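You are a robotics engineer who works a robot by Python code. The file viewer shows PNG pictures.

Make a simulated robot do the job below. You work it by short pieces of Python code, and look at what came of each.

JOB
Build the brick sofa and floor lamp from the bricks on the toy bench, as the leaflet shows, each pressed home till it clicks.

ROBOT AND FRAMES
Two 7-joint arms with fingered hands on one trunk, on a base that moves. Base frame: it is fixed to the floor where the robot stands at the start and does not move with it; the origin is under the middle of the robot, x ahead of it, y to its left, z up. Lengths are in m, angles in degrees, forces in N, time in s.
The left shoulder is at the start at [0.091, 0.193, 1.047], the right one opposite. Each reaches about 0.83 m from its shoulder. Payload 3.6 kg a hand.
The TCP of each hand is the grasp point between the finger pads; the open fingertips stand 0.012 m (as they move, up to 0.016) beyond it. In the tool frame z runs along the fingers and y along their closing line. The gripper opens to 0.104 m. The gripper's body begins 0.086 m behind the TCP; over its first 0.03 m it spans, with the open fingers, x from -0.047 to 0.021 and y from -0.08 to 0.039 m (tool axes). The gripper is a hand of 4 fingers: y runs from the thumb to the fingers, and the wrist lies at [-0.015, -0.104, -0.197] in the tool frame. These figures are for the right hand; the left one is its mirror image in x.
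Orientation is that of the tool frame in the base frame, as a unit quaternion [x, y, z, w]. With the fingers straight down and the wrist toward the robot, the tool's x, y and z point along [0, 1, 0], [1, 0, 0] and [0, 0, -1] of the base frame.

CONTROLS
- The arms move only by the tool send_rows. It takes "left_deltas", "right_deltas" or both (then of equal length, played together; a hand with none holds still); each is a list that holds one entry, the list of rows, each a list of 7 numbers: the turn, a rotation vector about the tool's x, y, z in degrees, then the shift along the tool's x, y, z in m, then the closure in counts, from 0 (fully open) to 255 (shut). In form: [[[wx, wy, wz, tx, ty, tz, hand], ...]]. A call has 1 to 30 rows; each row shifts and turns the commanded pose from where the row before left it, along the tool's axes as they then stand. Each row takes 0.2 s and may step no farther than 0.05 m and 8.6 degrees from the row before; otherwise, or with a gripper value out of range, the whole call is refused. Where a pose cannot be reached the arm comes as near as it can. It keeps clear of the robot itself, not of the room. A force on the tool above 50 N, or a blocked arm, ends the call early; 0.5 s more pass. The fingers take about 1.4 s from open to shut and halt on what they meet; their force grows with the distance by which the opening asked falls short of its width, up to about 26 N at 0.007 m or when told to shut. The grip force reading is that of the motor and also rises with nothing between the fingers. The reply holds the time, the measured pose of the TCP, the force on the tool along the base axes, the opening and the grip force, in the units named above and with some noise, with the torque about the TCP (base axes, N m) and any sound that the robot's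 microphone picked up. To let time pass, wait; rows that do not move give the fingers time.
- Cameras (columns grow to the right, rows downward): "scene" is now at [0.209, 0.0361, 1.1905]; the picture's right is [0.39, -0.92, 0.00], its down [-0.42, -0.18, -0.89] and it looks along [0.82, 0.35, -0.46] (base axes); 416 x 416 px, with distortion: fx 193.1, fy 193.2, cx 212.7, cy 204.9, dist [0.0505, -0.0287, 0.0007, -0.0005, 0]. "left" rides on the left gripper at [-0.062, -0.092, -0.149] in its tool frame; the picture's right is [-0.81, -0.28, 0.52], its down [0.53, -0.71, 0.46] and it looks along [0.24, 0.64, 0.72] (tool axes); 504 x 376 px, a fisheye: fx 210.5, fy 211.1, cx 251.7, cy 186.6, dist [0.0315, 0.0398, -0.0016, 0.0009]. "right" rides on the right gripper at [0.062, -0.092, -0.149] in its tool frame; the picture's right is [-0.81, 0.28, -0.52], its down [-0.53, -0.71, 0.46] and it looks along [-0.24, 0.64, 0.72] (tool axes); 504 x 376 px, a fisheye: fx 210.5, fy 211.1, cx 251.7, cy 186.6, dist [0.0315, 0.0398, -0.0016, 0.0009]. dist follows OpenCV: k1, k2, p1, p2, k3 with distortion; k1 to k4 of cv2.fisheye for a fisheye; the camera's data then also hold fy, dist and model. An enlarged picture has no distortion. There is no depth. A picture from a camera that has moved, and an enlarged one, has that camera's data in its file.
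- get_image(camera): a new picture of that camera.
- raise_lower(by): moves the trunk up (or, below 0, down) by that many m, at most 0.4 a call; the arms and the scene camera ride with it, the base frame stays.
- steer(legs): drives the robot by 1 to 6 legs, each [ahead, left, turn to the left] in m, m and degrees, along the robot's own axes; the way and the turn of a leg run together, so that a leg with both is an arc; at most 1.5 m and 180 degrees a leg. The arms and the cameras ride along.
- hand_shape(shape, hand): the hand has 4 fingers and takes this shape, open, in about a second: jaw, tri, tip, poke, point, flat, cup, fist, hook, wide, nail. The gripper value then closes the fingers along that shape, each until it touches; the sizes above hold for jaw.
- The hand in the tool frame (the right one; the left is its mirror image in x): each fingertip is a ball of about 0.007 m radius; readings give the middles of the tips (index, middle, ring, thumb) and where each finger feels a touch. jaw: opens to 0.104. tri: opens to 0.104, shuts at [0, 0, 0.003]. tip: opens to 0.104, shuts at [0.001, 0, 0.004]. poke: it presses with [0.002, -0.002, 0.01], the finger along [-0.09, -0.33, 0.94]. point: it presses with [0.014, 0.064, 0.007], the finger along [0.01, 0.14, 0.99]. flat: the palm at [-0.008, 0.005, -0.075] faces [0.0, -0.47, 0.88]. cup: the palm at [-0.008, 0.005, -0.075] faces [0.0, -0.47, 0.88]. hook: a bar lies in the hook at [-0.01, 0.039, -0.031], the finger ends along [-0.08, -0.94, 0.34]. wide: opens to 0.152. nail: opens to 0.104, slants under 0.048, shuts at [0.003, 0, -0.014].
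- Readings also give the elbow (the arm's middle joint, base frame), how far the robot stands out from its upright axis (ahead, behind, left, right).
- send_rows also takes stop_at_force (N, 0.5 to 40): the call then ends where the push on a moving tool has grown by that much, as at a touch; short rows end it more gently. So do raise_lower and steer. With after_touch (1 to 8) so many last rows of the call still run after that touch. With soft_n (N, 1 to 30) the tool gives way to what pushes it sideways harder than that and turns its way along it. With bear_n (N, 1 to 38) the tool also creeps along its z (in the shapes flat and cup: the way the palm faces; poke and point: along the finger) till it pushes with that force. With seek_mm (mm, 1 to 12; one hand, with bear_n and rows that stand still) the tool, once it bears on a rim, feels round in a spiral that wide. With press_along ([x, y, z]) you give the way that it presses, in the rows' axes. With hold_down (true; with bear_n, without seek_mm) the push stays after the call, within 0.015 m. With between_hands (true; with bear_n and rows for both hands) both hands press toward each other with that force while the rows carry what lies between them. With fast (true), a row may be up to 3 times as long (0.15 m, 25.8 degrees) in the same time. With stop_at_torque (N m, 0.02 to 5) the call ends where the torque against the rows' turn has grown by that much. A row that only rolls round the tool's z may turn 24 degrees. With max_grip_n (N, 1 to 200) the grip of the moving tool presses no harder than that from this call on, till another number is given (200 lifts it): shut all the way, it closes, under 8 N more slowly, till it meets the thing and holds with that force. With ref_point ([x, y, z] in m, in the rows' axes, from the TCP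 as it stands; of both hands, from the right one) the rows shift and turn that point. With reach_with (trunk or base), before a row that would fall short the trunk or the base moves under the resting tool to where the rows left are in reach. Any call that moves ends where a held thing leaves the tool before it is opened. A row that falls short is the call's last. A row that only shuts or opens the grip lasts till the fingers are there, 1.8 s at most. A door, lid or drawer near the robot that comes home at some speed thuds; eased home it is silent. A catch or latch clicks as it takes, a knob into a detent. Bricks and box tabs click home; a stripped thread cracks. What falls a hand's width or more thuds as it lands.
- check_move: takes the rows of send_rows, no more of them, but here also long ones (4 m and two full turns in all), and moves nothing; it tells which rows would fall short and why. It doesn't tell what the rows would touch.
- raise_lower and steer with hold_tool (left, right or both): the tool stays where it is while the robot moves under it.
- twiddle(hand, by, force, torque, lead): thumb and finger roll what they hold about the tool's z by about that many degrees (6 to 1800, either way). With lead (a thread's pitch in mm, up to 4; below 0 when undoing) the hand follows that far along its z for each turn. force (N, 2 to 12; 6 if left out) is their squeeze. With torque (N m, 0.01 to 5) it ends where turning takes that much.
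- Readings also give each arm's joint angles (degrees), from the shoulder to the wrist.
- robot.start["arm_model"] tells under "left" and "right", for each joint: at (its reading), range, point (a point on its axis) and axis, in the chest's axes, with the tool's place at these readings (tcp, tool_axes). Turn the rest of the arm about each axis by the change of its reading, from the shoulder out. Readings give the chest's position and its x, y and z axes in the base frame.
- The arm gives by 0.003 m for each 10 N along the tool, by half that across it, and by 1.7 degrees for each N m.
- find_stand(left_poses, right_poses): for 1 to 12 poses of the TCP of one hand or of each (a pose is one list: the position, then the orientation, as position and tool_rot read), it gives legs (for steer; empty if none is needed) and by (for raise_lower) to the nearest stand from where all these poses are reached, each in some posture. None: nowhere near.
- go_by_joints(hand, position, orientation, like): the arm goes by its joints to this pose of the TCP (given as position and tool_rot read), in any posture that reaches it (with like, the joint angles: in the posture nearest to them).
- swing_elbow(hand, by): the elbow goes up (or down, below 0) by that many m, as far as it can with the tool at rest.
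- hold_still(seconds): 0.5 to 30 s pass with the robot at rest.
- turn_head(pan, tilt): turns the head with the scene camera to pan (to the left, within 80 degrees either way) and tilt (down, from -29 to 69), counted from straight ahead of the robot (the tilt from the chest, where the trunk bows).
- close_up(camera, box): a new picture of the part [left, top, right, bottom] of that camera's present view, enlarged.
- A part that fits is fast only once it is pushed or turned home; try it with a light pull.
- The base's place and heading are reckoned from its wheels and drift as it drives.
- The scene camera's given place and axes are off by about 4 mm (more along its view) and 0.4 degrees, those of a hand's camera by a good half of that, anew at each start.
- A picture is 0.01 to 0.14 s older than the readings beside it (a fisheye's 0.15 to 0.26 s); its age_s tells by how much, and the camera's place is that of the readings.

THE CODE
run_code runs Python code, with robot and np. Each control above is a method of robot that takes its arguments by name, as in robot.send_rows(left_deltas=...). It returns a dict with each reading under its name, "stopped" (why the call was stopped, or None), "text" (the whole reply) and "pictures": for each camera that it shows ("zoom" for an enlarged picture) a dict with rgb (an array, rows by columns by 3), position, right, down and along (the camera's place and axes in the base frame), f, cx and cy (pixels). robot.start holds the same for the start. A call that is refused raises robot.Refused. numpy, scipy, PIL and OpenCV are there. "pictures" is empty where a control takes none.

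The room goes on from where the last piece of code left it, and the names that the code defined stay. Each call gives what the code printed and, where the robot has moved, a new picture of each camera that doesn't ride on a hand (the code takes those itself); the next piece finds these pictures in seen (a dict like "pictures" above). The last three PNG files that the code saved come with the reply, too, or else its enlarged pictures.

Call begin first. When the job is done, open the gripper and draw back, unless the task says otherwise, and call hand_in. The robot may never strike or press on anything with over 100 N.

Request:
begin()

```text
The code runs in /workdir/runs/start0.
clock: 0.0
left_position: [0.4714, 0.3587, 0.9964]
left_tool_rot: [0.707, 0.707, 0.0, 0.0]
left_contact_force: [-0.1, 0.2, -0.1]
left_wrist_torque: [-0.04, 0.02, 0.01]
left_grip_width: 0.1037
left_grasp_force: 0.1
left_shape: jaw
left_fingertips: [[-0.0067, 0.0579, 0.0023], [0.011, 0.0594, 0.0037], [0.0281, 0.0595, 0.0003], [0.0003, -0.059, 0.0019]]
left_joint angles: [82.2, 71.7, -7.2, 117.8, 75.2, -100.9, 29.1]
left_elbow: [0.1862, 0.4868, 0.9991]
right_position: [0.4178, -0.0367, 1.0751]
right_tool_rot: [0.707, 0.707, 0.001, -0.001]
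right_contact_force: [0.5, 0.6, -0.8]
right_wrist_torque: [0.01, -0.04, 0.01]
right_grip_width: 0.1036
right_grasp_force: 0.1
right_shape: jaw
right_fingertips: [[0.0058, 0.0581, 0.0033], [-0.0108, 0.0584, 0.0038], [-0.0283, 0.0589, 0.0002], [-0.0004, -0.0588, 0.0022]]
right_joint angles: [149.3, 29.4, -66.4, 121.0, -91.4, 110.4, -91.0]
right_elbow: [0.3437, -0.3208, 1.173]
trunk travel left (down, up): [-0.275, 0.261]
robot x, y, heading: [0.0026, 0.0006, -0.2]
stands out: [0.546, 0.288, 0.562, 0.392]
chest position: [0.0749, -0.0002, 1.0584]
chest axes: [[0.8142, 0.0, -0.5806], [0.0, 1.0, 0.0], [0.5806, 0.0, 0.8142]]
head pan, tilt: [22.9, 27.2]
at 0 s; pictures: scene
```

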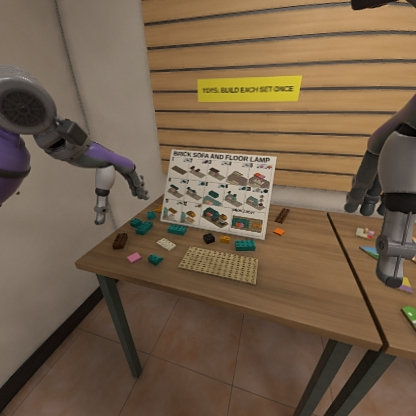

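```python
import json
from PIL import Image
print({k:v for k,v in robot.start.items() if k not in('pictures','text')})
r=robot.close_up(camera='scene',box=[155,140,285,245])
print(r['text'])
z=r['pictures']['zoom']; print({k:v for k,v in z.items() if k!='rgb'}, z['rgb'].shape)
r=robot.close_up(camera='scene',box=[100,190,300,300])
```

```text
{'stopped': None, 'clock': 0.0, 'left_position': [0.4714, 0.3587, 0.9964], 'left_tool_rot': [0.707, 0.707, 0.0, 0.0], 'left_contact_force': [-0.1, 0.2, -0.1], 'left_wrist_torque': [-0.04, 0.02, 0.01], 'left_grip_width': 0.1037, 'left_grasp_force': 0.1, 'left_shape': 'jaw', 'left_fingertips': [[-0.0067, 0.0579, 0.0023], [0.011, 0.0594, 0.0037], [0.0281, 0.0595, 0.0003], [0.0003, -0.059, 0.0019]], 'left_joint angles': [82.2, 71.7, -7.2, 117.8, 75.2, -100.9, 29.1], 'left_elbow': [0.1862, 0.4868, 0.9991], 'right_position': [0.4178, -0.0367, 1.0751], 'right_tool_rot': [0.707, 0.707, 0.001, -0.001], 'right_contact_force': [0.5, 0.6, -0.8], 'right_wrist_torque': [0.01, -0.04, 0.01], 'right_grip_width': 0.1036, 'right_grasp_force': 0.1, 'right_shape': 'jaw', 'right_fingertips': [[0.0058, 0.0581, 0.0033], [-0.0108, 0.0584, 0.0038], [-0.0283, 0.0589, 0.0002], [-0.0004, -0.0588, 0.0022]], 'right_joint angles': [149.3, 29.4, -66.4, 121.0, -91.4, 110.4, -91.0], 'right_elbow': [0.3437, -0.3208, 1.173], 'trunk travel left (down, up)': [-0.275, 0.261], 'robot x, y, heading': [0.0026, 0.0006, -0.2], 'stands out': [0.546, 0.288, 0.562, 0.392], 'chest position': [0.0749, -0.0002, 1.0584], 'chest axes': [[0.8142, 0.0, -0.5806], [0.0, 1.0, 0.0], [0.5806, 0.0, 0.8142]], 'head pan, tilt': [22.9, 27.2], 'arm_model': {'left': {'at': [82.23, 71.7, -7.23, 117.77, 75.22, -100.88, 29.1], 'range': [[-66.0, 170.0], [-23.0, 147.0], [-147.0, 147.0], [2.0, 144.0],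 [-164.0, 164.0], [-115.0, 115.0], [-172.0, 172.0]], 'point': [[0.02, 0.1246, 0.0], [0.02, 0.1926, 0.0], [0.0491, 0.2815, -0.004], [0.1244, 0.4877, 0.015], [0.1431, 0.4676, 0.1077], [0.1585, 0.3741, 0.2791], [0.2109, 0.3741, 0.2625]], 'axis': [[0.0, -1.0, 0.0], [0.1351, 0.0, 0.9908], [-0.3112, -0.9494, 0.0424], [0.9162, -0.3115, -0.252], [-0.0784, 0.4774, -0.8752], [-0.1463, -0.8739, -0.4636], [-0.9536, 0.0, 0.301]], 'slides': [False, False, False, False, False, False, False], 'tcp': [0.358, 0.3591, 0.1791], 'tool_axes': [[-0.0001, 1.0, -0.0002], [0.8143, 0.0002, 0.5805], [0.5805, -0.0001, -0.8143]]}, 'right': {'at': [149.28, 29.41, -66.36, 121.02, -91.37, 110.43, -91.02], 'range': [[-66.0, 170.0], [-23.0, 147.0], [-147.0, 147.0], [2.0, 144.0], [-164.0, 164.0], [-115.0, 115.0], [-172.0, 172.0]], 'point': [[0.02, -0.1246, 0.0], [0.02, -0.1926, 0.0], [0.0617, -0.2386, 0.0701], [0.1555, -0.3225, 0.2509], [0.1347, -0.2365, 0.2897], [0.0705, -0.053, 0.3134], [0.1229, -0.053, 0.2968]], 'axis': [[0.0, -1.0, 0.0], [0.8597, 0.0, -0.5108], [0.445, -0.491, 0.7489], [-0.8881, -0.3493, 0.2987], [-0.3278, 0.937, 0.121], [-0.3009, 0.0179, -0.9535], [0.9537, 0.0, -0.3009]], 'slides': [False, False, False, False, False, False, False], 'tcp': [0.27, -0.038, 0.2134], 'tool_axes': [[0.0, 1.0, 0.0], [0.8142, -0.0001, 0.5805], [0.5805, 0.0, -0.8142]]}}}
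3.21 times; it has an f, cx and cy of its own
{'position': array([0.209 , 0.0361, 1.1905]), 'right': array([ 0.3898, -0.9209,  0.    ]), 'down': array([-0.4207, -0.1781, -0.8895]), 'along': array([ 0.8192,  0.3467, -0.4569]), 'f': 620.8, 'cx': 184.6, 'cy': 247.3, 'age_s': 0.057} (416, 416, 3)
at 0 s; pictures: 002_zoom.png, 003_zoom.png
```

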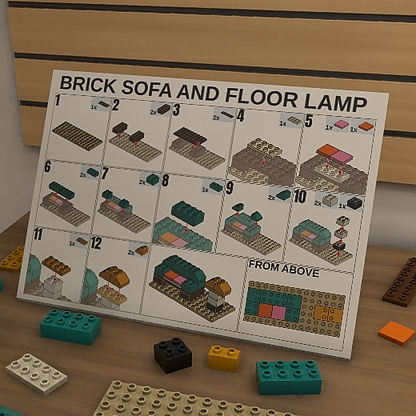

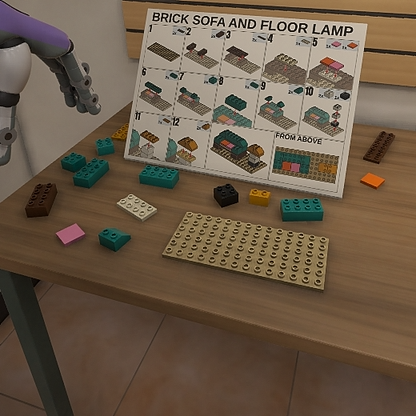

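```python
import cv2
def up(a,k=2): return np.array(Image.fromarray(a).resize((int(a.shape[1]*k),int(a.shape[0]*k)),Image.LANCZOS))
def save(a,n): Image.fromarray(a).save(n)
def cu(cam,box): return robot.close_up(camera=cam,box=[float(x) for x in box])['pictures']['zoom']
a=cu('scene',[160,155,220,215]);b=cu('scene',[215,160,275,220]);c=cu('scene',[155,190,215,250]);d=cu('scene',[210,190,270,250])
save(up(np.vstack([np.hstack([a['rgb'],b['rgb']]),np.hstack([c['rgb'],d['rgb']])]),1.5),'l.png')
```

```text
at 0 s; pictures: l.png
```

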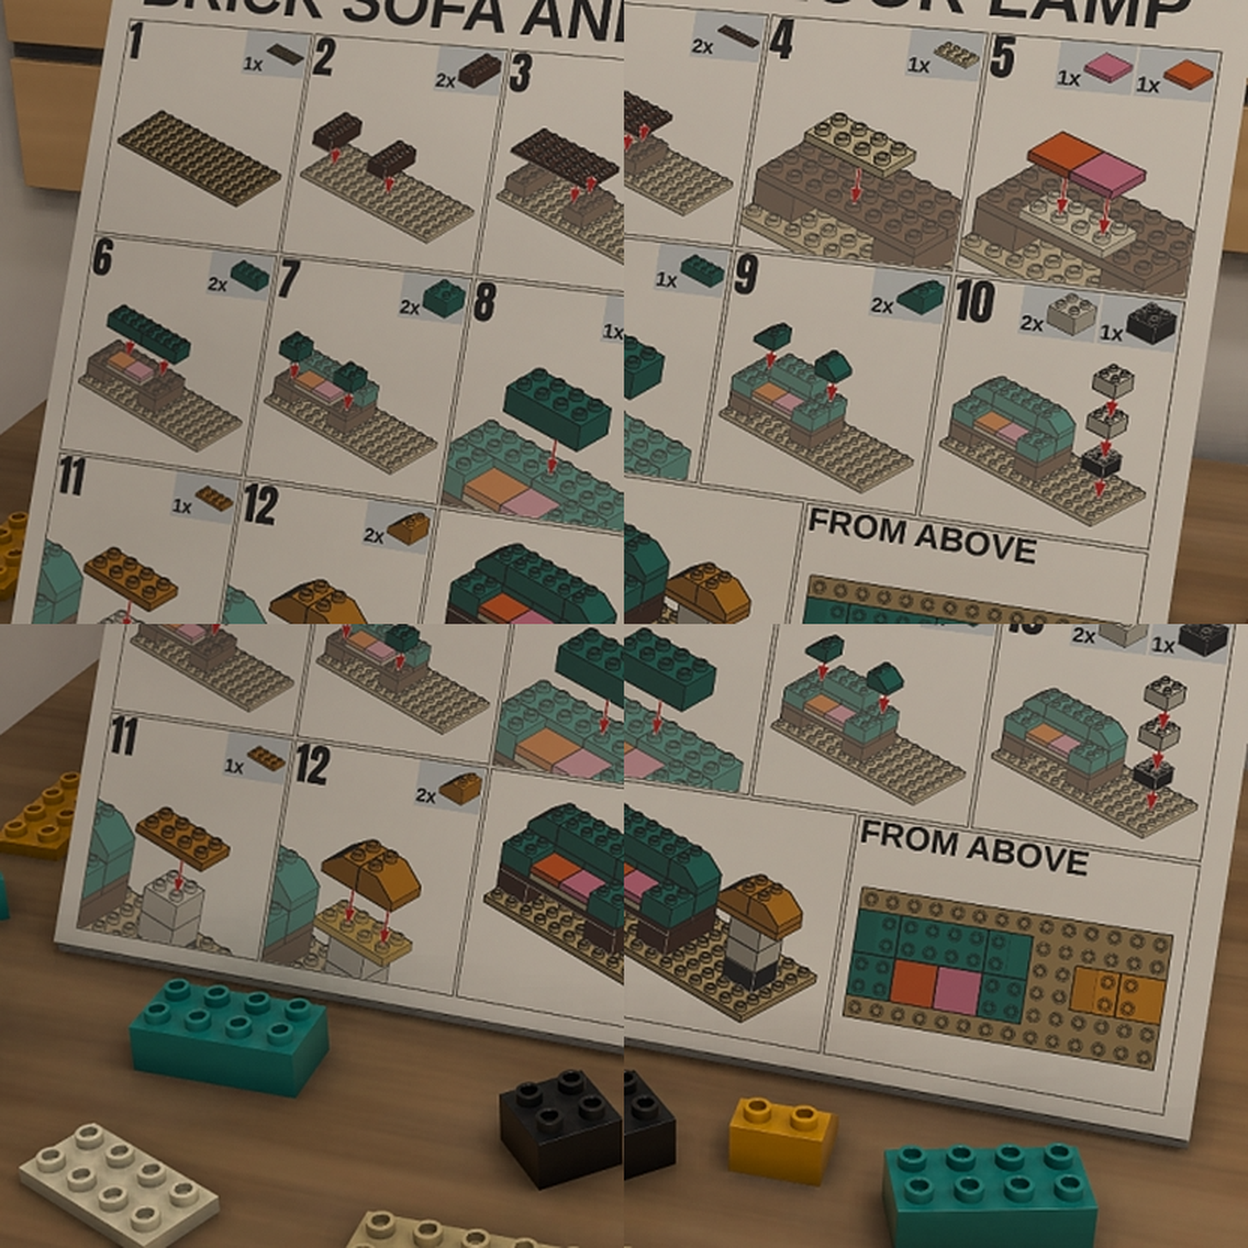

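```python
L=robot.get_image(camera='left');R=robot.get_image(camera='right')
pl=L['pictures']['left'];pr=R['pictures']['right']
print({k:v for k,v in pl.items() if k!='rgb'})
save(up(np.vstack([pl['rgb'],pr['rgb']]),1.7),'h.png')
a=cu('scene',[100,185,190,275]);b=cu('scene',[240,185,330,275]);c=cu('scene',[320,200,416,296]);d=cu('scene',[170,220,270,320])
save(up(np.vstack([np.hstack([a['rgb'],b['rgb']]),np.hstack([c['rgb'],d['rgb']])]),1.5),'l.png')
```

```text
{'position': array([0.3776, 0.2975, 1.145 ]), 'right': array([-0.2758, -0.8109, -0.5161]), 'down': array([-0.7146,  0.532 , -0.4541]), 'along': array([ 0.6428,  0.2436, -0.7263]), 'f': 210.5, 'cx': 251.7, 'cy': 186.6, 'fy': 211.1, 'dist': array([ 0.0315,  0.0398, -0.0016,  0.0009]), 'model': 'fisheye', 'age_s': 0.206}
at 0 s; pictures: h.png, l.png
```

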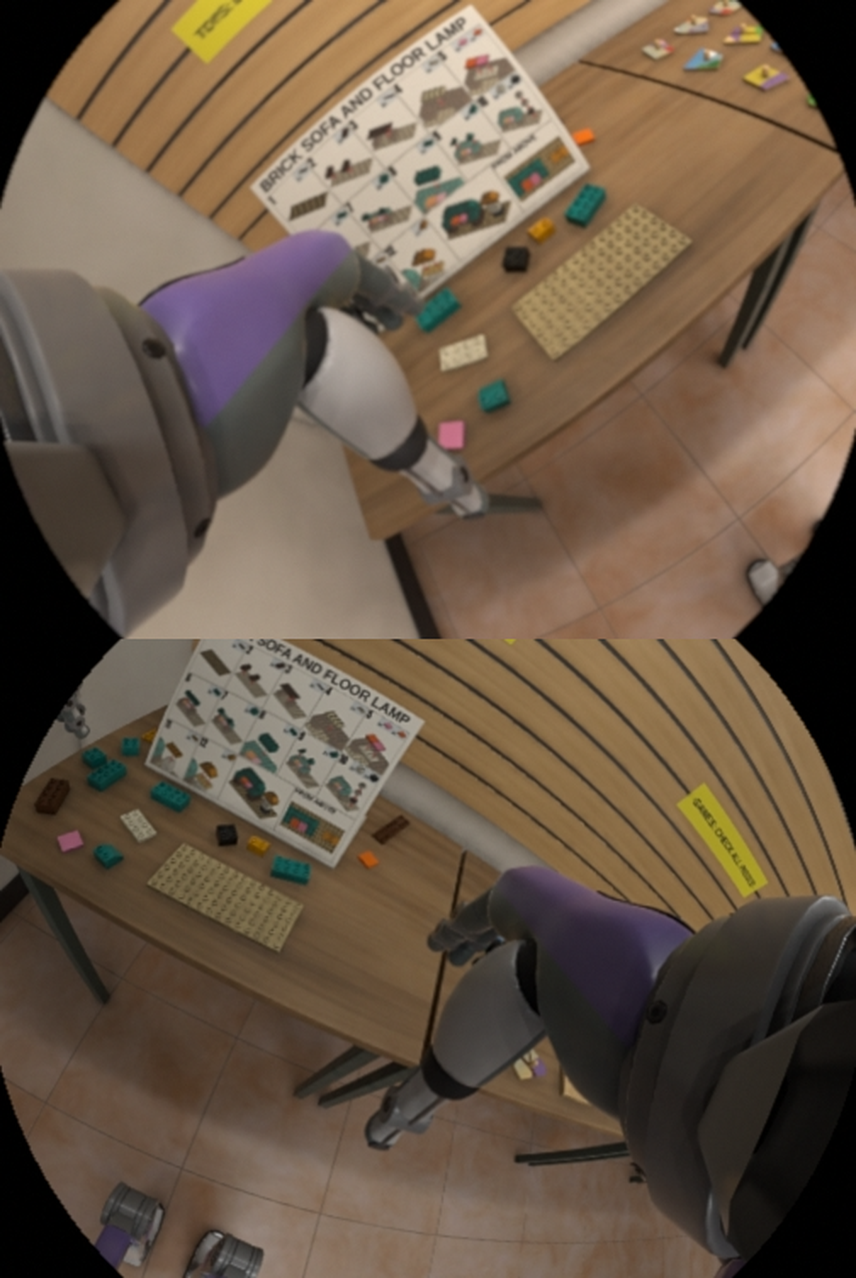

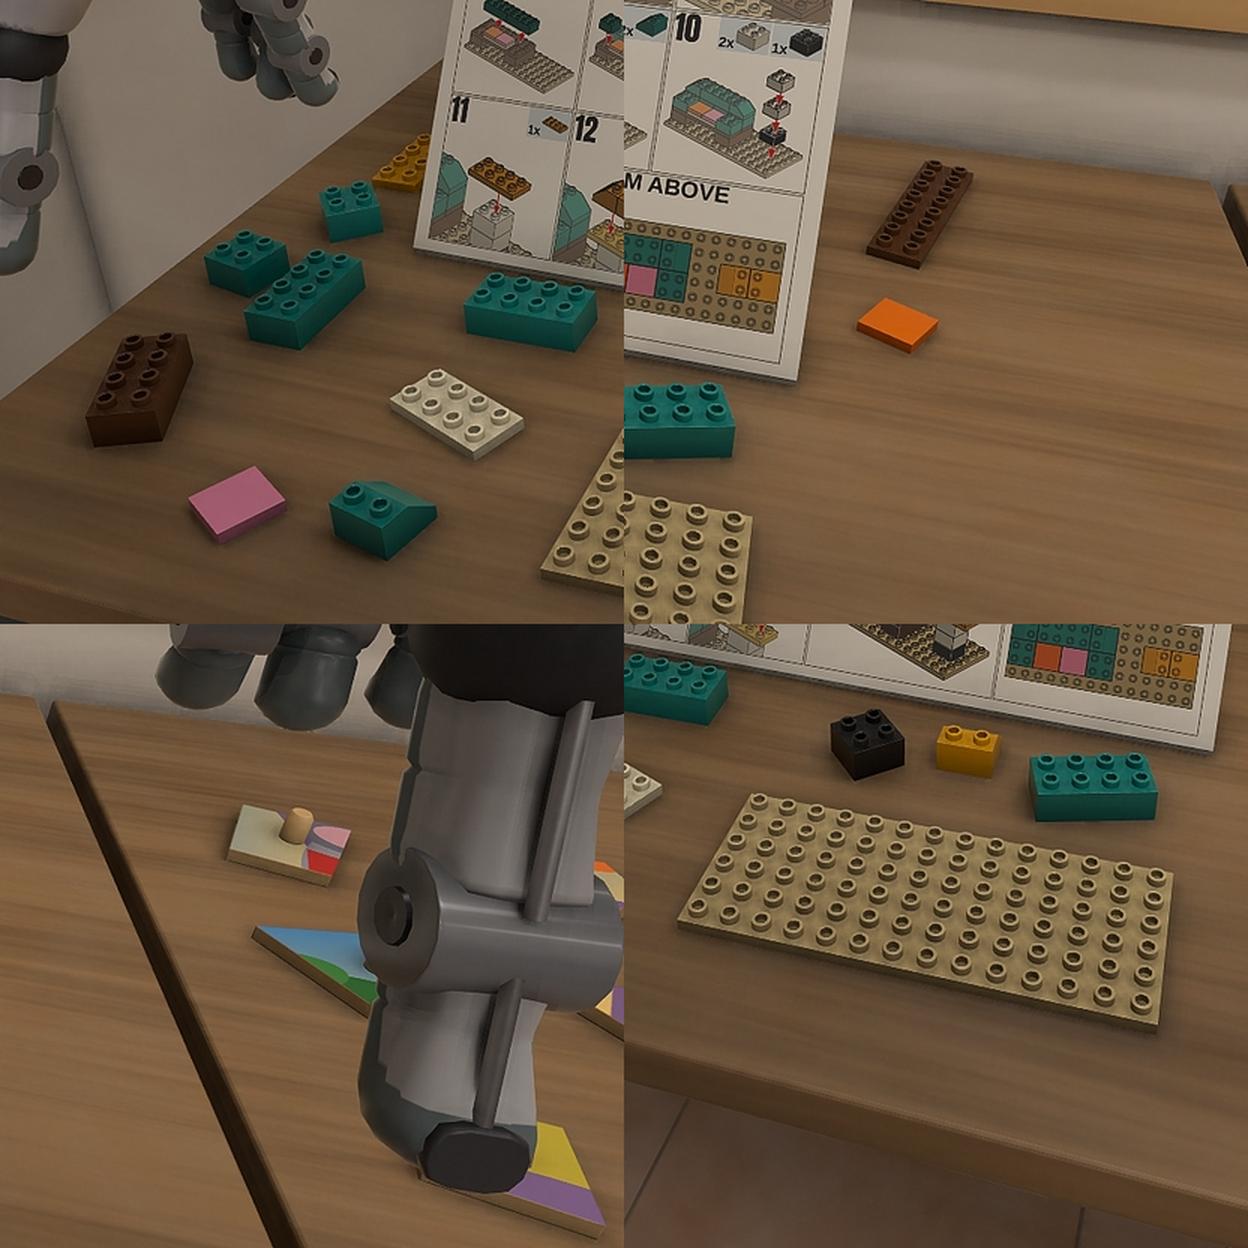

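```python
import time
from scipy.spatial.transform import Rotation as Rot
from scipy.optimize import least_squares
np.set_printoptions(precision=4,suppress=True,linewidth=160)
def camR(p): return np.array([p['right'],p['down'],p['along']],float)
def proj(p,P):
    P=np.asarray(P,float); sh=P.shape[:-1]; Q=(P.reshape(-1,3)-p['position'])@camR(p).T
    fx=p['f'];fy=p.get('fy',fx);d=p.get('dist',None)
    if p.get('model')=='fisheye':
        r=np.hypot(Q[:,0],Q[:,1])+1e-12;th=np.arctan2(r,Q[:,2]);t2=th*th
        td=th*(1+d[0]*t2+d[1]*t2**2+d[2]*t2**3+d[3]*t2**4)
        x=td*Q[:,0]/r;y=td*Q[:,1]/r
    else:
        zz=np.maximum(Q[:,2],1e-6);x=Q[:,0]/zz;y=Q[:,1]/zz
        if d is not None:
            r2=np.minimum(x*x+y*y,3);k=1+d[0]*r2+d[1]*r2**2+d[4]*r2**3
            x,y=x*k+2*d[2]*x*y+d[3]*(r2+2*x*x), y*k+d[2]*(r2+2*y*y)+2*d[3]*x*y
    return np.stack([fx*x+p['cx'],fy*y+p['cy']],-1).reshape(sh+(2,))
def ray(p,uv):
    fx=p['f'];fy=p.get('fy',fx);d=p.get('dist',None)
    x=(uv[0]-p['cx'])/fx;y=(uv[1]-p['cy'])/fy
    if p.get('model')=='fisheye':
        td=np.hypot(x,y)+1e-12;th=td
        for _ in range(30):
            t2=th*th;th=td/(1+d[0]*t2+d[1]*t2**2+d[2]*t2**3+d[3]*t2**4)
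        v=np.array([np.sin(th)*x/td,np.sin(th)*y/td,np.cos(th)])
    else:
        if d is not None:
            x,y=cv2.undistortPoints(np.array([[[uv[0],uv[1]]]],float),np.array([[fx,0,p['cx']],[0,fy,p['cy']],[0,0,1]]),np.array(d,float))[0,0]
        v=np.array([x,y,1.])
    v=v@camR(p);return v/np.linalg.norm(v)
def onz(p,uv,z):
    v=ray(p,uv);o=np.array(p['position']);return o+v*(z-o[2])/v[2]
def tri(obs):
    A=np.zeros((3,3));b=np.zeros(3)
    for p,uv in obs:
        v=ray(p,uv);M=np.eye(3)-np.outer(v,v);A+=M;b+=M@p['position']
    X=np.linalg.solve(A,b);return X,[proj(p,X)-uv for p,uv in obs]
print({k:v for k,v in robot.start['pictures']['scene'].items() if k!='rgb'})
print({k:v for k,v in d.items() if k!='rgb'})
for uvd,uvl,uvr in [((679,926),(555,358),(148,883)),((1157,1024),(691,241),(280,949)),((1173,873),(637,204),(303,907))]:
    u=((uvd[0]-624)/1.5,(uvd[1]-624)/1.5)
    print(tri([(d,u),(pl,np.array(uvl)/1.7),(pr,(uvr[0]/1.7,uvr[1]/1.7-376))]))
```

```text
{'position': array([0.209 , 0.0361, 1.1905]), 'right': array([ 0.3898, -0.9209,  0.    ]), 'down': array([-0.4207, -0.1781, -0.8895]), 'along': array([ 0.8192,  0.3467, -0.4569]), 'f': 193.1, 'cx': 212.7, 'cy': 204.9, 'fy': 193.2, 'dist': array([ 0.0505, -0.0287,  0.0007, -0.0005,  0.    ]), 'model': 'radial', 'age_s': 0.057}
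{'position': array([0.209 , 0.0361, 1.1905]), 'right': array([ 0.3898, -0.9209,  0.    ]), 'down': array([-0.4207, -0.1781, -0.8895]), 'along': array([ 0.8192,  0.3467, -0.4569]), 'f': 806.0, 'cx': 177.7, 'cy': -60.1, 'age_s': 0.057}
(array([0.5588, 0.2983, 0.7628]), [array([-6.8766,  1.0833]), array([ 0.266 , -1.1381]), array([1.1078, 0.3371])])
(array([0.5884, 0.078 , 0.7645]), [array([-8.1513,  1.6417]), array([-0.2221, -1.545 ]), array([1.0943, 0.8858])])
(array([0.6785, 0.0892, 0.7658]), [array([-7.3127,  4.4409]), array([ 0.4266, -0.9321]), array([ 1.458 , -0.4899])])
at 0 s; pictures: none, as the robot has not moved
```

```python
def topdown(p,z,x0,x1,y0,y1,res=0.001,grid=0.05):
    # image up = +x, image left = +y
    xs=np.arange(x1,x0,-res);ys=np.arange(y1,y0,-res)
    X,Y=np.meshgrid(xs,ys,indexing='ij')
    uv=proj(p,np.stack([X,Y,np.full_like(X,z)],-1)).astype(np.float32)
    im=cv2.remap(p['rgb'],uv[...,0],uv[...,1],cv2.INTER_CUBIC)
    if grid:
        for g in np.arange(np.ceil(x0/grid)*grid,x1,grid):
            r=int(round((x1-g)/res));cv2.line(im,(0,r),(12,r),(255,255,255),1);cv2.putText(im,'%.2f'%g,(14,r+4),0,0.4,(255,255,255),1)
            for h in np.arange(np.ceil(y0/grid)*grid,y1,grid):
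                cv2.drawMarker(im,(int(round((y1-h)/res)),r),(255,255,255),cv2.MARKER_CROSS,5,1)
        for h in np.arange(np.ceil(y0/grid)*grid,y1,grid):
            c=int(round((y1-h)/res));cv2.putText(im,'%.2f'%h,(c-14,12),0,0.4,(255,255,255),1)
    return im
sc=robot.get_image(camera='scene')['pictures']['scene']
zz=cu('scene',[70,130,340,400])
save(topdown(zz,0.76,0.4,1.1,-0.25,0.75,0.001),'t.png')
for us,ul,ur in [((172,149),(251,186),None),((277,155),(470,7),(424,721)),((265,239),(590,170),(334,867)),((160,221),None,(146,765))]:
    o=[(sc,us)]
    if ul: o.append((pl,np.array(ul)/1.7))
    if ur: o.append((pr,(ur[0]/1.7,ur[1]/1.7-376)))
    print(tri(o))
```

```text
(array([0.9525, 0.5482, 1.014 ]), [array([-0.0018,  0.5745]), array([-0.5959, -0.5796])])
(array([0.9487, 0.1049, 1.0226]), [array([-2.407 ,  1.9864]), array([ 0.1412, -1.3041]), array([ 2.4665, -0.3678])])
(array([0.7936, 0.0894, 0.7614]), [array([-2.2929,  1.2503]), array([-0.1684, -1.9753]), array([1.4832, 0.3804])])
(array([0.7209, 0.4757, 0.7903]), [array([-0.068 , -0.0673]), array([0.0978, 0.1167])])
at 0 s; pictures: t.png
```

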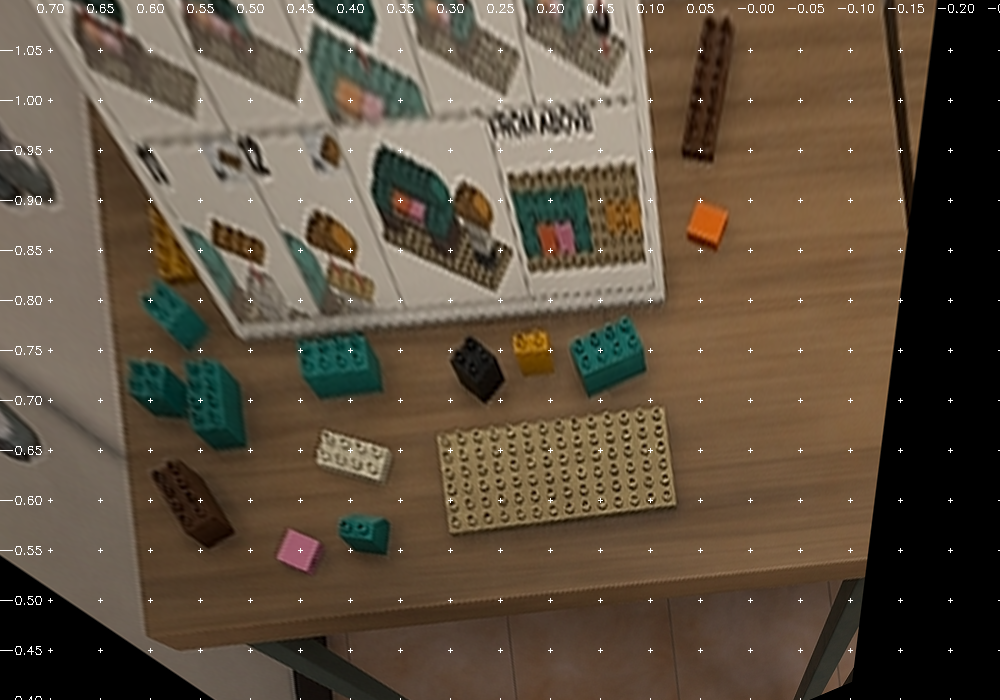

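```python
S=dict(robot.start)
def upd(r):
    global S
    S.update({k:v for k,v in r.items() if k!='pictures'}); return r
def pose(h): return np.array(S[h+'_position'],float), Rot.from_quat(S[h+'_tool_rot']).as_matrix()
GR={'left':0,'right':0}
def Rdown(yaw=0,pitch=0,roll=0):
    # yaw about world z; tool y (thumb->fingers) along +x at yaw 0; pitch about tool x, roll about tool y
    R0=np.array([[0,1,0],[1,0,0],[0,0,-1.]]).T
    return Rot.from_euler('z',yaw,degrees=True).as_matrix()@R0@Rot.from_euler('x',pitch,degrees=True).as_matrix()@Rot.from_euler('y',roll,degrees=True).as_matrix()
def mkrows(p0,R0,p1,R1,g,step=0.03,astep=7,n=None):
    rv=Rot.from_matrix(R0.T@R1).as_rotvec()
    if n is None: n=max(1,int(np.ceil(np.linalg.norm(p1-p0)/step)),int(np.ceil(np.degrees(np.linalg.norm(rv))/astep)))
    rows=[];Rc=R0.copy();dR=Rot.from_rotvec(rv/n).as_matrix()
    for i in range(n):
        t=Rc.T@((p1-p0)/n);rows.append([float(x) for x in list(np.degrees(rv/n))+list(t)]+[int(g)]);Rc=Rc@dR
    return rows
def brief(h):
    p,R=pose(h)
    print(h,'p',p,'yaw %.1f'%np.degrees(np.arctan2(R[1,1],R[0,1])),'z',R[:,2].round(3),'F',S[h+'_contact_force'],'w',S[h+'_grip_width'],'gf',S[h+'_grasp_force'],'t',S['clock'],'stop:',S['stopped'])
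r=upd(robot.raise_lower(by=0.2));print(r['text'])
r=upd(robot.turn_head(pan=22,tilt=40))
```

```text
clock: 3.0
left_position: [0.4707, 0.3583, 1.195]
left_tool_rot: [0.707, 0.707, -0.001, 0.0]
left_contact_force: [-0.1, 0.2, 0.3]
left_wrist_torque: [0.02, 0.02, 0.01]
left_grip_width: 0.1037
left_grasp_force: 0.0
left_shape: jaw
left_fingertips: [[-0.0067, 0.0579, 0.0023], [0.011, 0.0594, 0.0037], [0.0281, 0.0595, 0.0003], [0.0003, -0.059, 0.0019]]
left_joint angles: [76.2, 65.0, -17.3, 109.5, 68.9, -101.3, 25.5]
left_elbow: [0.1787, 0.4735, 1.1943]
right_position: [0.4191, -0.0371, 1.2744]
right_tool_rot: [0.707, 0.707, -0.003, -0.001]
right_contact_force: [0.2, 0.7, -0.2]
right_wrist_torque: [-0.04, 0.01, 0.01]
right_grip_width: 0.1036
right_grasp_force: 0.0
right_shape: jaw
right_fingertips: [[0.0058, 0.0581, 0.0033], [-0.0108, 0.0584, 0.0038], [-0.0283, 0.0589, 0.0002], [-0.0004, -0.0588, 0.0022]]
right_joint angles: [129.2, 28.3, -66.4, 114.1, -98.3, 109.9, -98.8]
right_elbow: [0.3143, -0.3149, 1.3544]
trunk travel left (down, up): [-0.475, 0.061]
robot x, y, heading: [0.0026, 0.0006, -0.2]
stands out: [0.547, 0.26, 0.547, 0.386]
chest position: [0.0281, 0.0011, 1.2557]
chest axes: [[0.9408, -0.0001, -0.339], [0.0, 1.0, -0.0001], [0.339, 0.0001, 0.9408]]
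head pan, tilt: [22.9, 27.2]
at 4 s; pictures: scene
```

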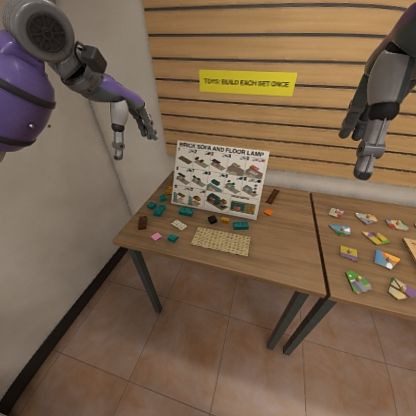

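```python
s1=seen['scene'];print({k:v for k,v in s1.items() if k!='rgb'})
for uv in [(128,250),(60,325),(0,390)]: print('wall base',onz(s1,uv,0))
for uv in [(163,312),(270,347),(287,354)]: print('legs',onz(s1,uv,0))
for uv in [(113,241),(327,294),(311,192),(174,172)]: print('table',onz(s1,uv,0.757))
a=cu('scene',[125,130,225,230]);b=cu('scene',[215,140,315,240])
r=upd(robot.turn_head(pan=0,tilt=69));s2=robot.get_image(camera='scene')['pictures']['scene']
r=upd(robot.turn_head(pan=70,tilt=35));s3=robot.get_image(camera='scene')['pictures']['scene']
save(up(np.vstack([np.hstack([a['rgb'],b['rgb']]),np.hstack([s2['rgb'],s3['rgb']])]),1.5),'l.png')
r=upd(robot.turn_head(pan=22,tilt=35))
```

```text
{'position': array([0.1413, 0.0321, 1.3784]), 'right': array([ 0.3731, -0.9278,  0.    ]), 'down': array([-0.5969, -0.24  , -0.7656]), 'along': array([ 0.7103,  0.2856, -0.6434]), 'f': 193.1, 'cx': 212.7, 'cy': 204.9, 'fy': 193.2, 'dist': array([ 0.0505, -0.0287,  0.0007, -0.0005,  0.    ]), 'model': 'radial', 'age_s': 0.024}
wall base [ 0.8319  1.0954 -0.    ]
wall base [0.2161 1.0976 0.    ]
wall base [-0.1556  1.1178  0.    ]
legs [ 0.5182  0.5382 -0.    ]
legs [ 0.5901 -0.1493  0.    ]
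legs [ 0.5934 -0.2446  0.    ]
table [0.4663 0.5978 0.757 ]
table [ 0.554  -0.1953  0.757 ]
table [ 1.1246 -0.1419  0.757 ]
table [1.0335 0.6514 0.757 ]
at 9 s; pictures: scene, l.png
```

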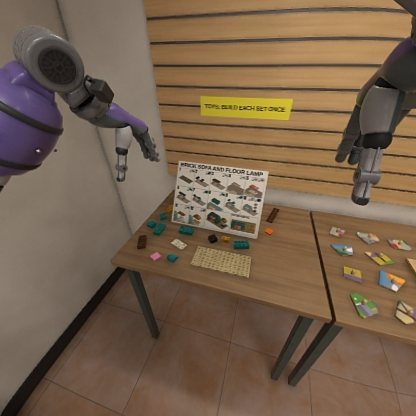

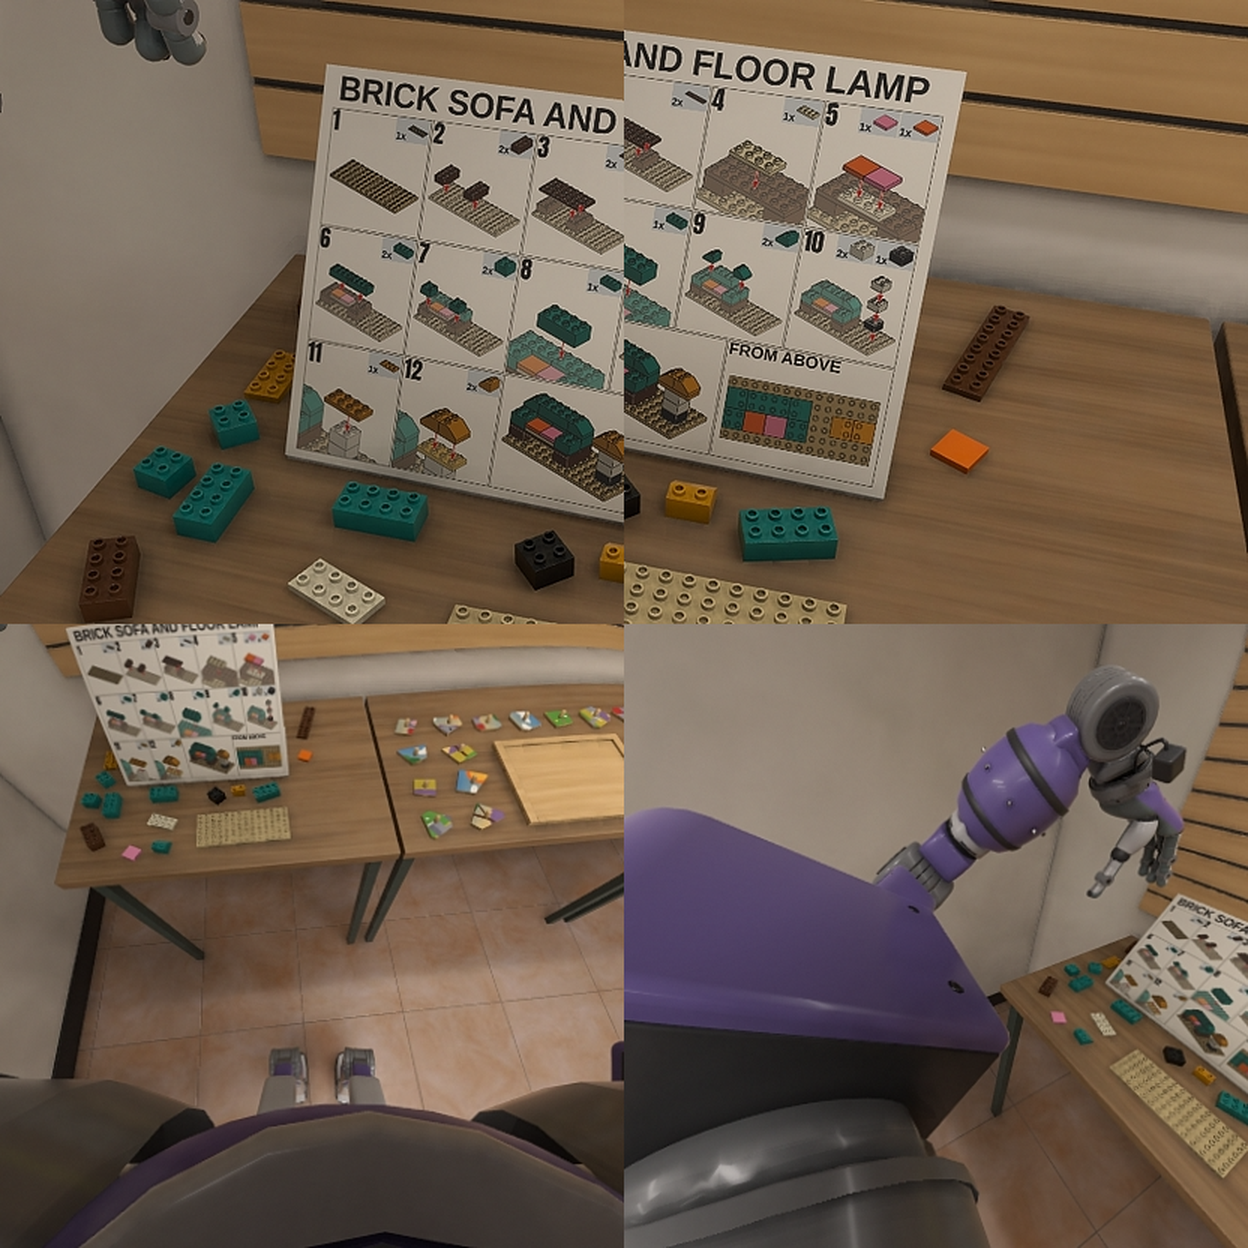

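```python
for uv in [((287)/1.5,(1048-624)/1.5),((355)/1.5,(1048-624)/1.5)]: print([onz(s2,uv,z) for z in (0.1,0.3,0.5)])
r=upd(robot.steer(legs=[[0.12,0.2,6.3]]));print(r['text'])
r=upd(robot.turn_head(pan=0,tilt=40))
```

```text
[array([0.11  , 0.1265, 0.1   ]), array([0.1113, 0.1061, 0.3   ]), array([0.1126, 0.0858, 0.5   ])]
[array([ 0.1101, -0.1421,  0.1   ]), array([ 0.1113, -0.1192,  0.3   ]), array([ 0.1126, -0.0963,  0.5   ])]
clock: 11.6
left_position: [0.5274, 0.6164, 1.1968]
left_tool_rot: [0.663, 0.748, -0.001, 0.001]
left_contact_force: [0.9, 0.1, -0.2]
left_wrist_torque: [-0.01, -0.02, -0.01]
left_grip_width: 0.1037
left_grasp_force: 0.1
left_shape: jaw
left_fingertips: [[-0.0067, 0.0579, 0.0023], [0.011, 0.0594, 0.0037], [0.0281, 0.0595, 0.0003], [0.0003, -0.059, 0.0019]]
left_joint angles: [76.4, 65.0, -17.2, 109.5, 69.0, -101.3, 25.4]
left_elbow: [0.2277, 0.6939, 1.1948]
right_position: [0.5246, 0.2152, 1.2746]
right_tool_rot: [0.664, 0.748, -0.001, 0.0]
right_contact_force: [-0.6, -0.3, -0.5]
right_wrist_torque: [0.02, 0.0, -0.01]
right_grip_width: 0.1036
right_grasp_force: 0.0
right_shape: jaw
right_fingertips: [[0.0058, 0.0581, 0.0033], [-0.0108, 0.0584, 0.0038], [-0.0283, 0.0589, 0.0002], [-0.0004, -0.0588, 0.0022]]
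right_joint angles: [129.3, 28.3, -66.3, 114.0, -98.3, 109.9, -98.9]
right_elbow: [0.4539, -0.0738, 1.355]
trunk travel left (down, up): [-0.474, 0.062]
robot x, y, heading: [0.1002, 0.1984, 6.7]
stands out: [0.546, 0.26, 0.547, 0.386]
chest position: [0.1328, 0.2072, 1.2554]
chest axes: [[0.934, 0.1131, -0.3389], [-0.1204, 0.9927, -0.0003], [0.3364, 0.0411, 0.9408]]
head pan, tilt: [22.0, 35.0]
at 13 s; pictures: scene
```

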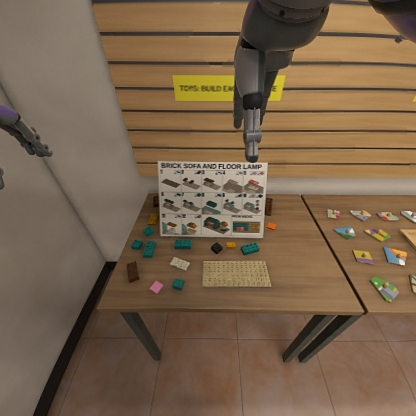

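```python
AM=robot.start['arm_model']
def fk(h,q,chest=None):
    m=AM[h];R=np.eye(3);t=np.zeros(3);pts=[]
    for i in range(7):
        a=np.array(m['axis'][i]);a=a/np.linalg.norm(a);p=np.array(m['point'][i])
        pts.append(R@p+t)
        Ri=Rot.from_rotvec(a*np.radians(q[i]-m['at'][i])).as_matrix()
        t=R@(p-Ri@p)+t;R=R@Ri
    P=R@np.array(m['tcp'])+t;RT=R@np.array(m['tool_axes']).T
    cp,cR=chest if chest is not None else (np.array(S['chest position']),np.array(S['chest axes']).T)
    return cR@P+cp,cR@RT,np.array(pts)@cR.T+cp
for h in('left','right'):
    P,RT,pts=fk(h,S[h+'_joint angles']);print(P,pose(h)[0]);print(pts)
def quat(R): return [float(x) for x in Rot.from_matrix(R).as_quat()]
def chk(h,p,R):
    p0,R0=pose(h)
    r=robot.check_move(**{h+'_deltas':[mkrows(p0,R0,np.array(p,float),R,GR[h],n=1)]});return r['text']
print(chk('right',[0.85,-0.02,1.1],Rdown(40,30)))
print(Rdown(0,30))
print(chk('right',[0.95,-0.02,1.1],Rdown(40,30)))
print(chk('left',[0.9,0.7,1.1],Rdown(-30,30)))
print(robot.find_stand(right_poses=[[1.0,0.2,0.78]+quat(Rdown(20))]))
```

```text
[0.5281 0.6163 1.1967] [0.5272 0.6161 1.197 ]
[[0.1363 0.3328 1.2487]
 [0.1281 0.4003 1.2487]
 [0.1506 0.4885 1.2269]
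 [0.2255 0.6933 1.1952]
 [0.298  0.6868 1.2587]
 [0.4225 0.619  1.3939]
 [0.4553 0.6229 1.35  ]]
[0.5244 0.2163 1.2755] [0.5243 0.215  1.2748]
[[ 0.1663  0.0854  1.2487]
 [ 0.1745  0.0179  1.2487]
 [ 0.257  -0.0169  1.2762]
 [ 0.4545 -0.0734  1.3557]
 [ 0.4619  0.0106  1.4028]
 [ 0.4232  0.1892  1.4731]
 [ 0.4558  0.1931  1.4291]]
right hand would fall short: row 1 (row 1: joint 7 at its end (1 is at the shoulder); short by 0.16 m and 16.0 degrees; no clear posture reaches the last pose from here; it does with the base 0.2 m ahead and 0.0 to the left; with reach_with the robot looks for a place from which the rows are in reach)
right fingertips at the last pose, as now bent (base frame): [[0.883, 0.017, 1.069], [0.894, 0.004, 1.067], [0.907, -0.008, 1.071], [0.81, -0.053, 1.128]]
[[ 0.     0.866 -0.5  ]
 [ 1.     0.     0.   ]
 [ 0.    -0.5   -0.866]]
right hand would fall short: row 1 (row 1: joint 7 at its end (1 is at the shoulder); short by 0.237 m and 20.0 degrees; no clear posture reaches the last pose from here; it does with the base 0.3 m ahead and 0.0 to the left; with reach_with the robot looks for a place from which the rows are in reach)
right fingertips at the last pose, as now bent (base frame): [[0.983, 0.017, 1.069], [0.994, 0.004, 1.067], [1.007, -0.008, 1.071], [0.91, -0.053, 1.128]]
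left hand would fall short: row 1 (row 1: the arm is stretched; short by 0.208 m and 25.0 degrees; no clear posture reaches the last pose from here; it does with the base 0.45 m ahead and 0.0 to the left; with reach_with the robot looks for a place from which the rows are in reach)
left fingertips at the last pose, as now bent (base frame): [[0.94, 0.671, 1.068], [0.948, 0.685, 1.067], [0.959, 0.699, 1.07], [0.855, 0.726, 1.128]]
{'stopped': None, 'text': 'legs: [[0.225, 0.0, 0.0]]\nby: -0.2', 'legs': [[0.225, 0.0, 0.0]], 'by': -0.2, 'pictures': {}}
at 13 s; pictures: scene
```

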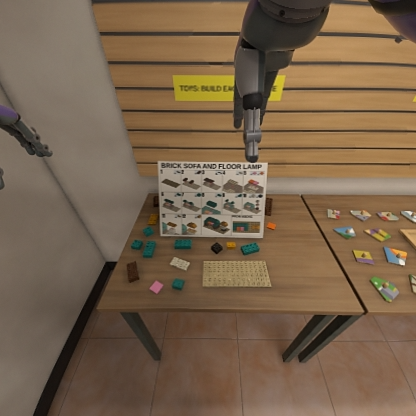

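```python
def send(h,rows,**kw):
    r=None
    for i in range(0,len(rows),30):
        r=upd(robot.send_rows(**{h+'_deltas':[rows[i:i+30]]},**kw));GR[h]=rows[min(i+29,len(rows)-1)][6]
        if r['stopped']: break
    return r
def ik(h,p,R,q0=None,chest=None,w=0.002):
    m=AM[h];lo=np.array([a for a,b in m['range']])+3;hi=np.array([b for a,b in m['range']])-3
    q0=np.clip(np.array(S[h+'_joint angles'] if q0 is None else q0,float),lo+.1,hi-.1)
    def f(q):
        P,RT,_=fk(h,q,chest);return np.r_[(P-p)*100,Rot.from_matrix(R.T@RT).as_rotvec()*20,(q-q0)*w]
    s=least_squares(f,q0,bounds=(lo,hi),max_nfev=60);return s.x,np.linalg.norm(s.fun[:3])/100,np.degrees(np.linalg.norm(s.fun[3:6])/20)
p0,R0=pose('left')
for p,R in [([0.45,0.62,1.1],Rdown(-80,20)),([0.45,0.62,1.1],Rdown(-100,0)),([0.45,0.62,1.1],Rdown(-100,-20))]:
    print(chk('left',p,R));print(ik('left',np.array(p),R))
```

```text
every row is in reach
left fingertips at the last pose, as now bent (base frame): [[0.454, 0.566, 1.077], [0.471, 0.569, 1.075], [0.488, 0.569, 1.079], [0.441, 0.675, 1.118]]
(array([  67.752 ,   66.7327,  -21.7397,  102.1181,   95.6401, -112.    ,  -56.6306]), np.float64(7.115943665073482e-06), np.float64(0.003177924079568724))
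every row is in reach
left fingertips at the last pose, as now bent (base frame): [[0.434, 0.564, 1.096], [0.451, 0.56, 1.095], [0.468, 0.556, 1.099], [0.461, 0.678, 1.097]]
(array([  76.466 ,   69.2751,  -35.6631,   85.5683,  116.0463, -112.    ,  -83.4163]), np.float64(1.7590017444023232e-05), np.float64(0.007709823496103148))
every row is in reach
left fingertips at the last pose, as now bent (base frame): [[0.435, 0.566, 1.116], [0.451, 0.562, 1.116], [0.468, 0.56, 1.12], [0.46, 0.674, 1.077]]
(array([  87.0743,   70.1006,  -56.5976,   69.1617,  136.2603, -112.    ,  -94.3975]), np.float64(5.078451440546775e-05), np.float64(0.02092624867620986))
at 13 s; pictures: scene
```

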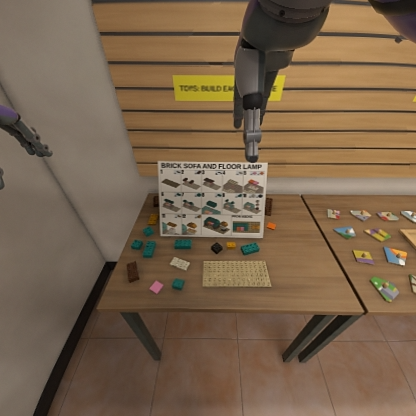

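```python
def move(h,p,R=None,g=None,step=0.03,astep=7,n=None,hold=0,**kw):
    p0,R0=pose(h);R=R0 if R is None else R;g=GR[h] if g is None else g
    rows=mkrows(p0,R0,np.array(p,float),R,g,step,astep,n)+[[0,0,0,0,0,0,int(g)]]*hold
    return send(h,rows,**kw)
def img(c): return upd_img(robot.get_image(camera=c))['pictures'][c]
def upd_img(r): return r
move('left',[0.45,0.62,1.1],Rdown(-100,0));brief('left')
r=robot.get_image(camera='left');print(r.keys());pl=r['pictures']['left'];save(up(pl['rgb'],2),'h.png')
```

```text
left p [0.4502 0.6203 1.0985] yaw -100.0 z [ 0.006  0.003 -1.   ] F [0.3, -0.6, 1.1] w 0.1037 gf 0.0 t 16.5 stop: None
dict_keys(['stopped', 'text', 'taken', 'pictures'])
at 16 s; pictures: scene, h.png
```

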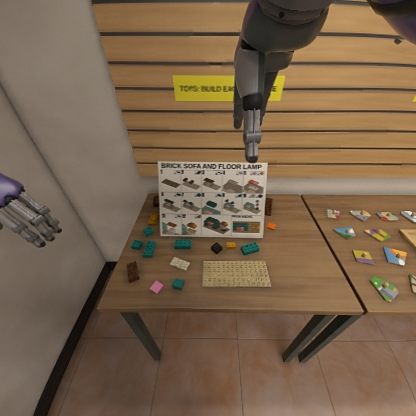

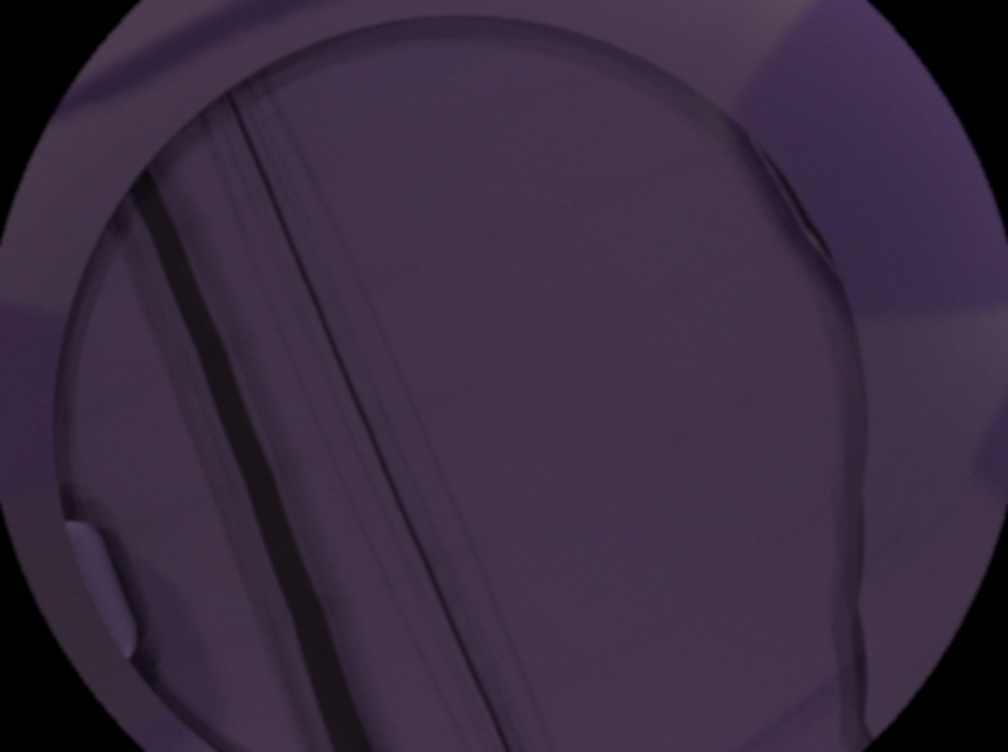

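```python
print(S['left_joint angles'])
move('left',[0.45,0.62,1.1],Rdown(-45,0));brief('left');print(S['left_joint angles'])
r=robot.get_image(camera='left');print(r['taken']);pl=r['pictures']['left'];save(up(pl['rgb'],2),'h.png')
```

```text
[75.7, 69.2, -35.0, 85.8, 115.6, -111.8, -83.6]
left p [0.4512 0.62   1.1005] yaw -44.8 z [-0.004 -0.002 -1.   ] F [-0.6, 0.0, -0.2] w 0.1037 gf 0.1 t 18.5 stop: None
[59.5, 95.7, -34.7, 107.2, 119.8, -65.1, -42.3]
at 19 s; pictures: scene, h.png
```

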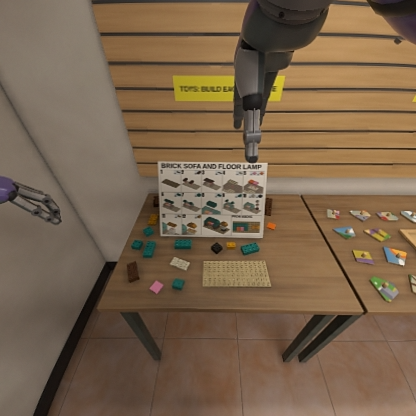

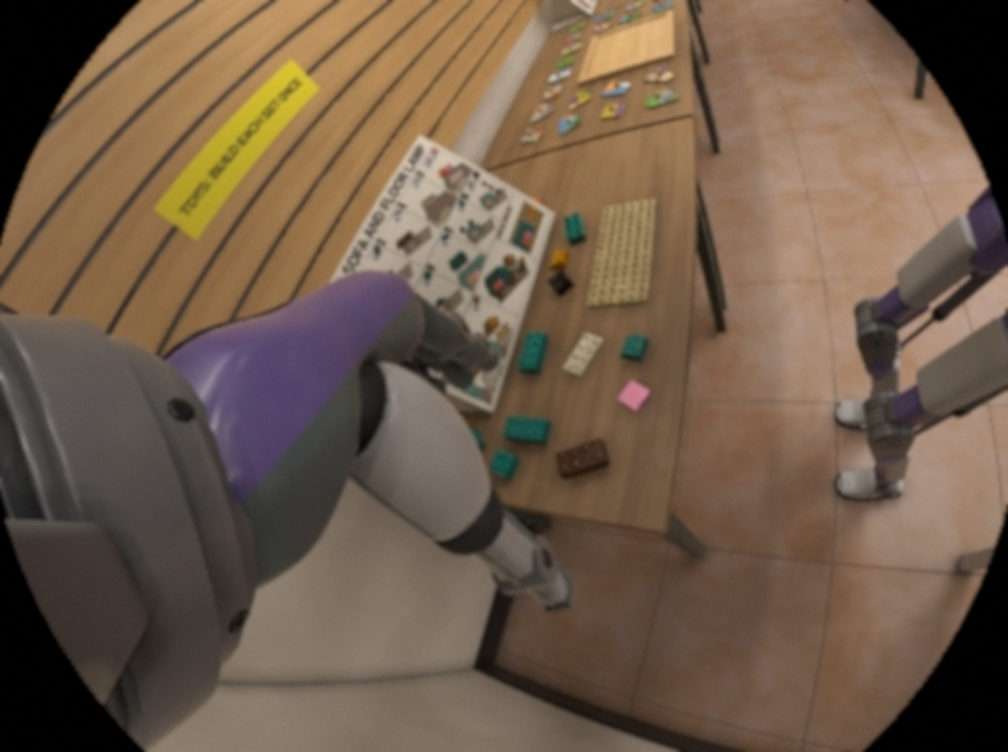

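```python
move('left',[0.48,0.65,1.15],Rdown(0,0))
move('right',[0.52,0.0,1.2],Rdown(6,0))
r=upd(robot.steer(legs=[[0.2,0,0]]));print(r['stopped'],S['robot x, y, heading'],S['chest position'],S['stands out'])
brief('left');brief('right')
for p,R in [([0.95,0.0,1.12],Rdown(50,-20)),([1.0,0.02,1.12],Rdown(60,-10)),([1.0,0.1,1.15],Rdown(40,-10)),([0.98,0.0,1.05],Rdown(70,-10))]:
    print(chk('right',p,R).split('\n')[0], np.array(p)+R@np.array([0.062,-0.092,-0.149]))
```

```text
None [0.3001, 0.2279, 6.7] [0.3273, 0.2303, 1.261] [0.504, 0.26, 0.568, 0.557]
left p [0.6795 0.6725 1.1488] yaw -0.4 z [-0.001 -0.004 -1.   ] F [-0.3, -0.3, 0.4] w 0.1037 gf 0.1 t 24.6 stop: None
right p [0.7141 0.0224 1.2008] yaw 5.6 z [ 0.    -0.003 -1.   ] F [0.9, -1.5, 0.2] w 0.1038 gf 0.0 t 24.6 stop: None
right hand would fall short: row 1 (row 1: joint 7 at its end (1 is at the shoulder); short by 0.094 m and 19.0 degrees; another posture of the arm reaches the last pose; with reach_with the robot looks for a place from which the rows are in reach) [ 0.8142 -0.0654  1.2285]
right hand would fall short: row 1 (row 1: joint 7 at its end (1 is at the shoulder); short by 0.141 m and 27.0 degrees; another posture of the arm reaches the last pose; with reach_with the robot looks for a place from which the rows are in reach) [ 0.8881 -0.0499  1.2508]
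right hand would fall short: row 1 (row 1: joint 7 at its end (1 is at the shoulder); short by 0.054 m and 7.0 degrees; another posture of the arm reaches the last pose; with reach_with the robot looks for a place from which the rows are in reach) [0.8709 0.0726 1.2808]
right hand would fall short: row 1 (row 1: joint 7 at its end (1 is at the shoulder); short by 0.164 m and 36.0 degrees; the last pose is in reach with the trunk moved by -0.05 m; with reach_with the robot looks for a place from which the rows are in reach) [ 0.8819 -0.0882  1.1808]
at 25 s; pictures: scene
```

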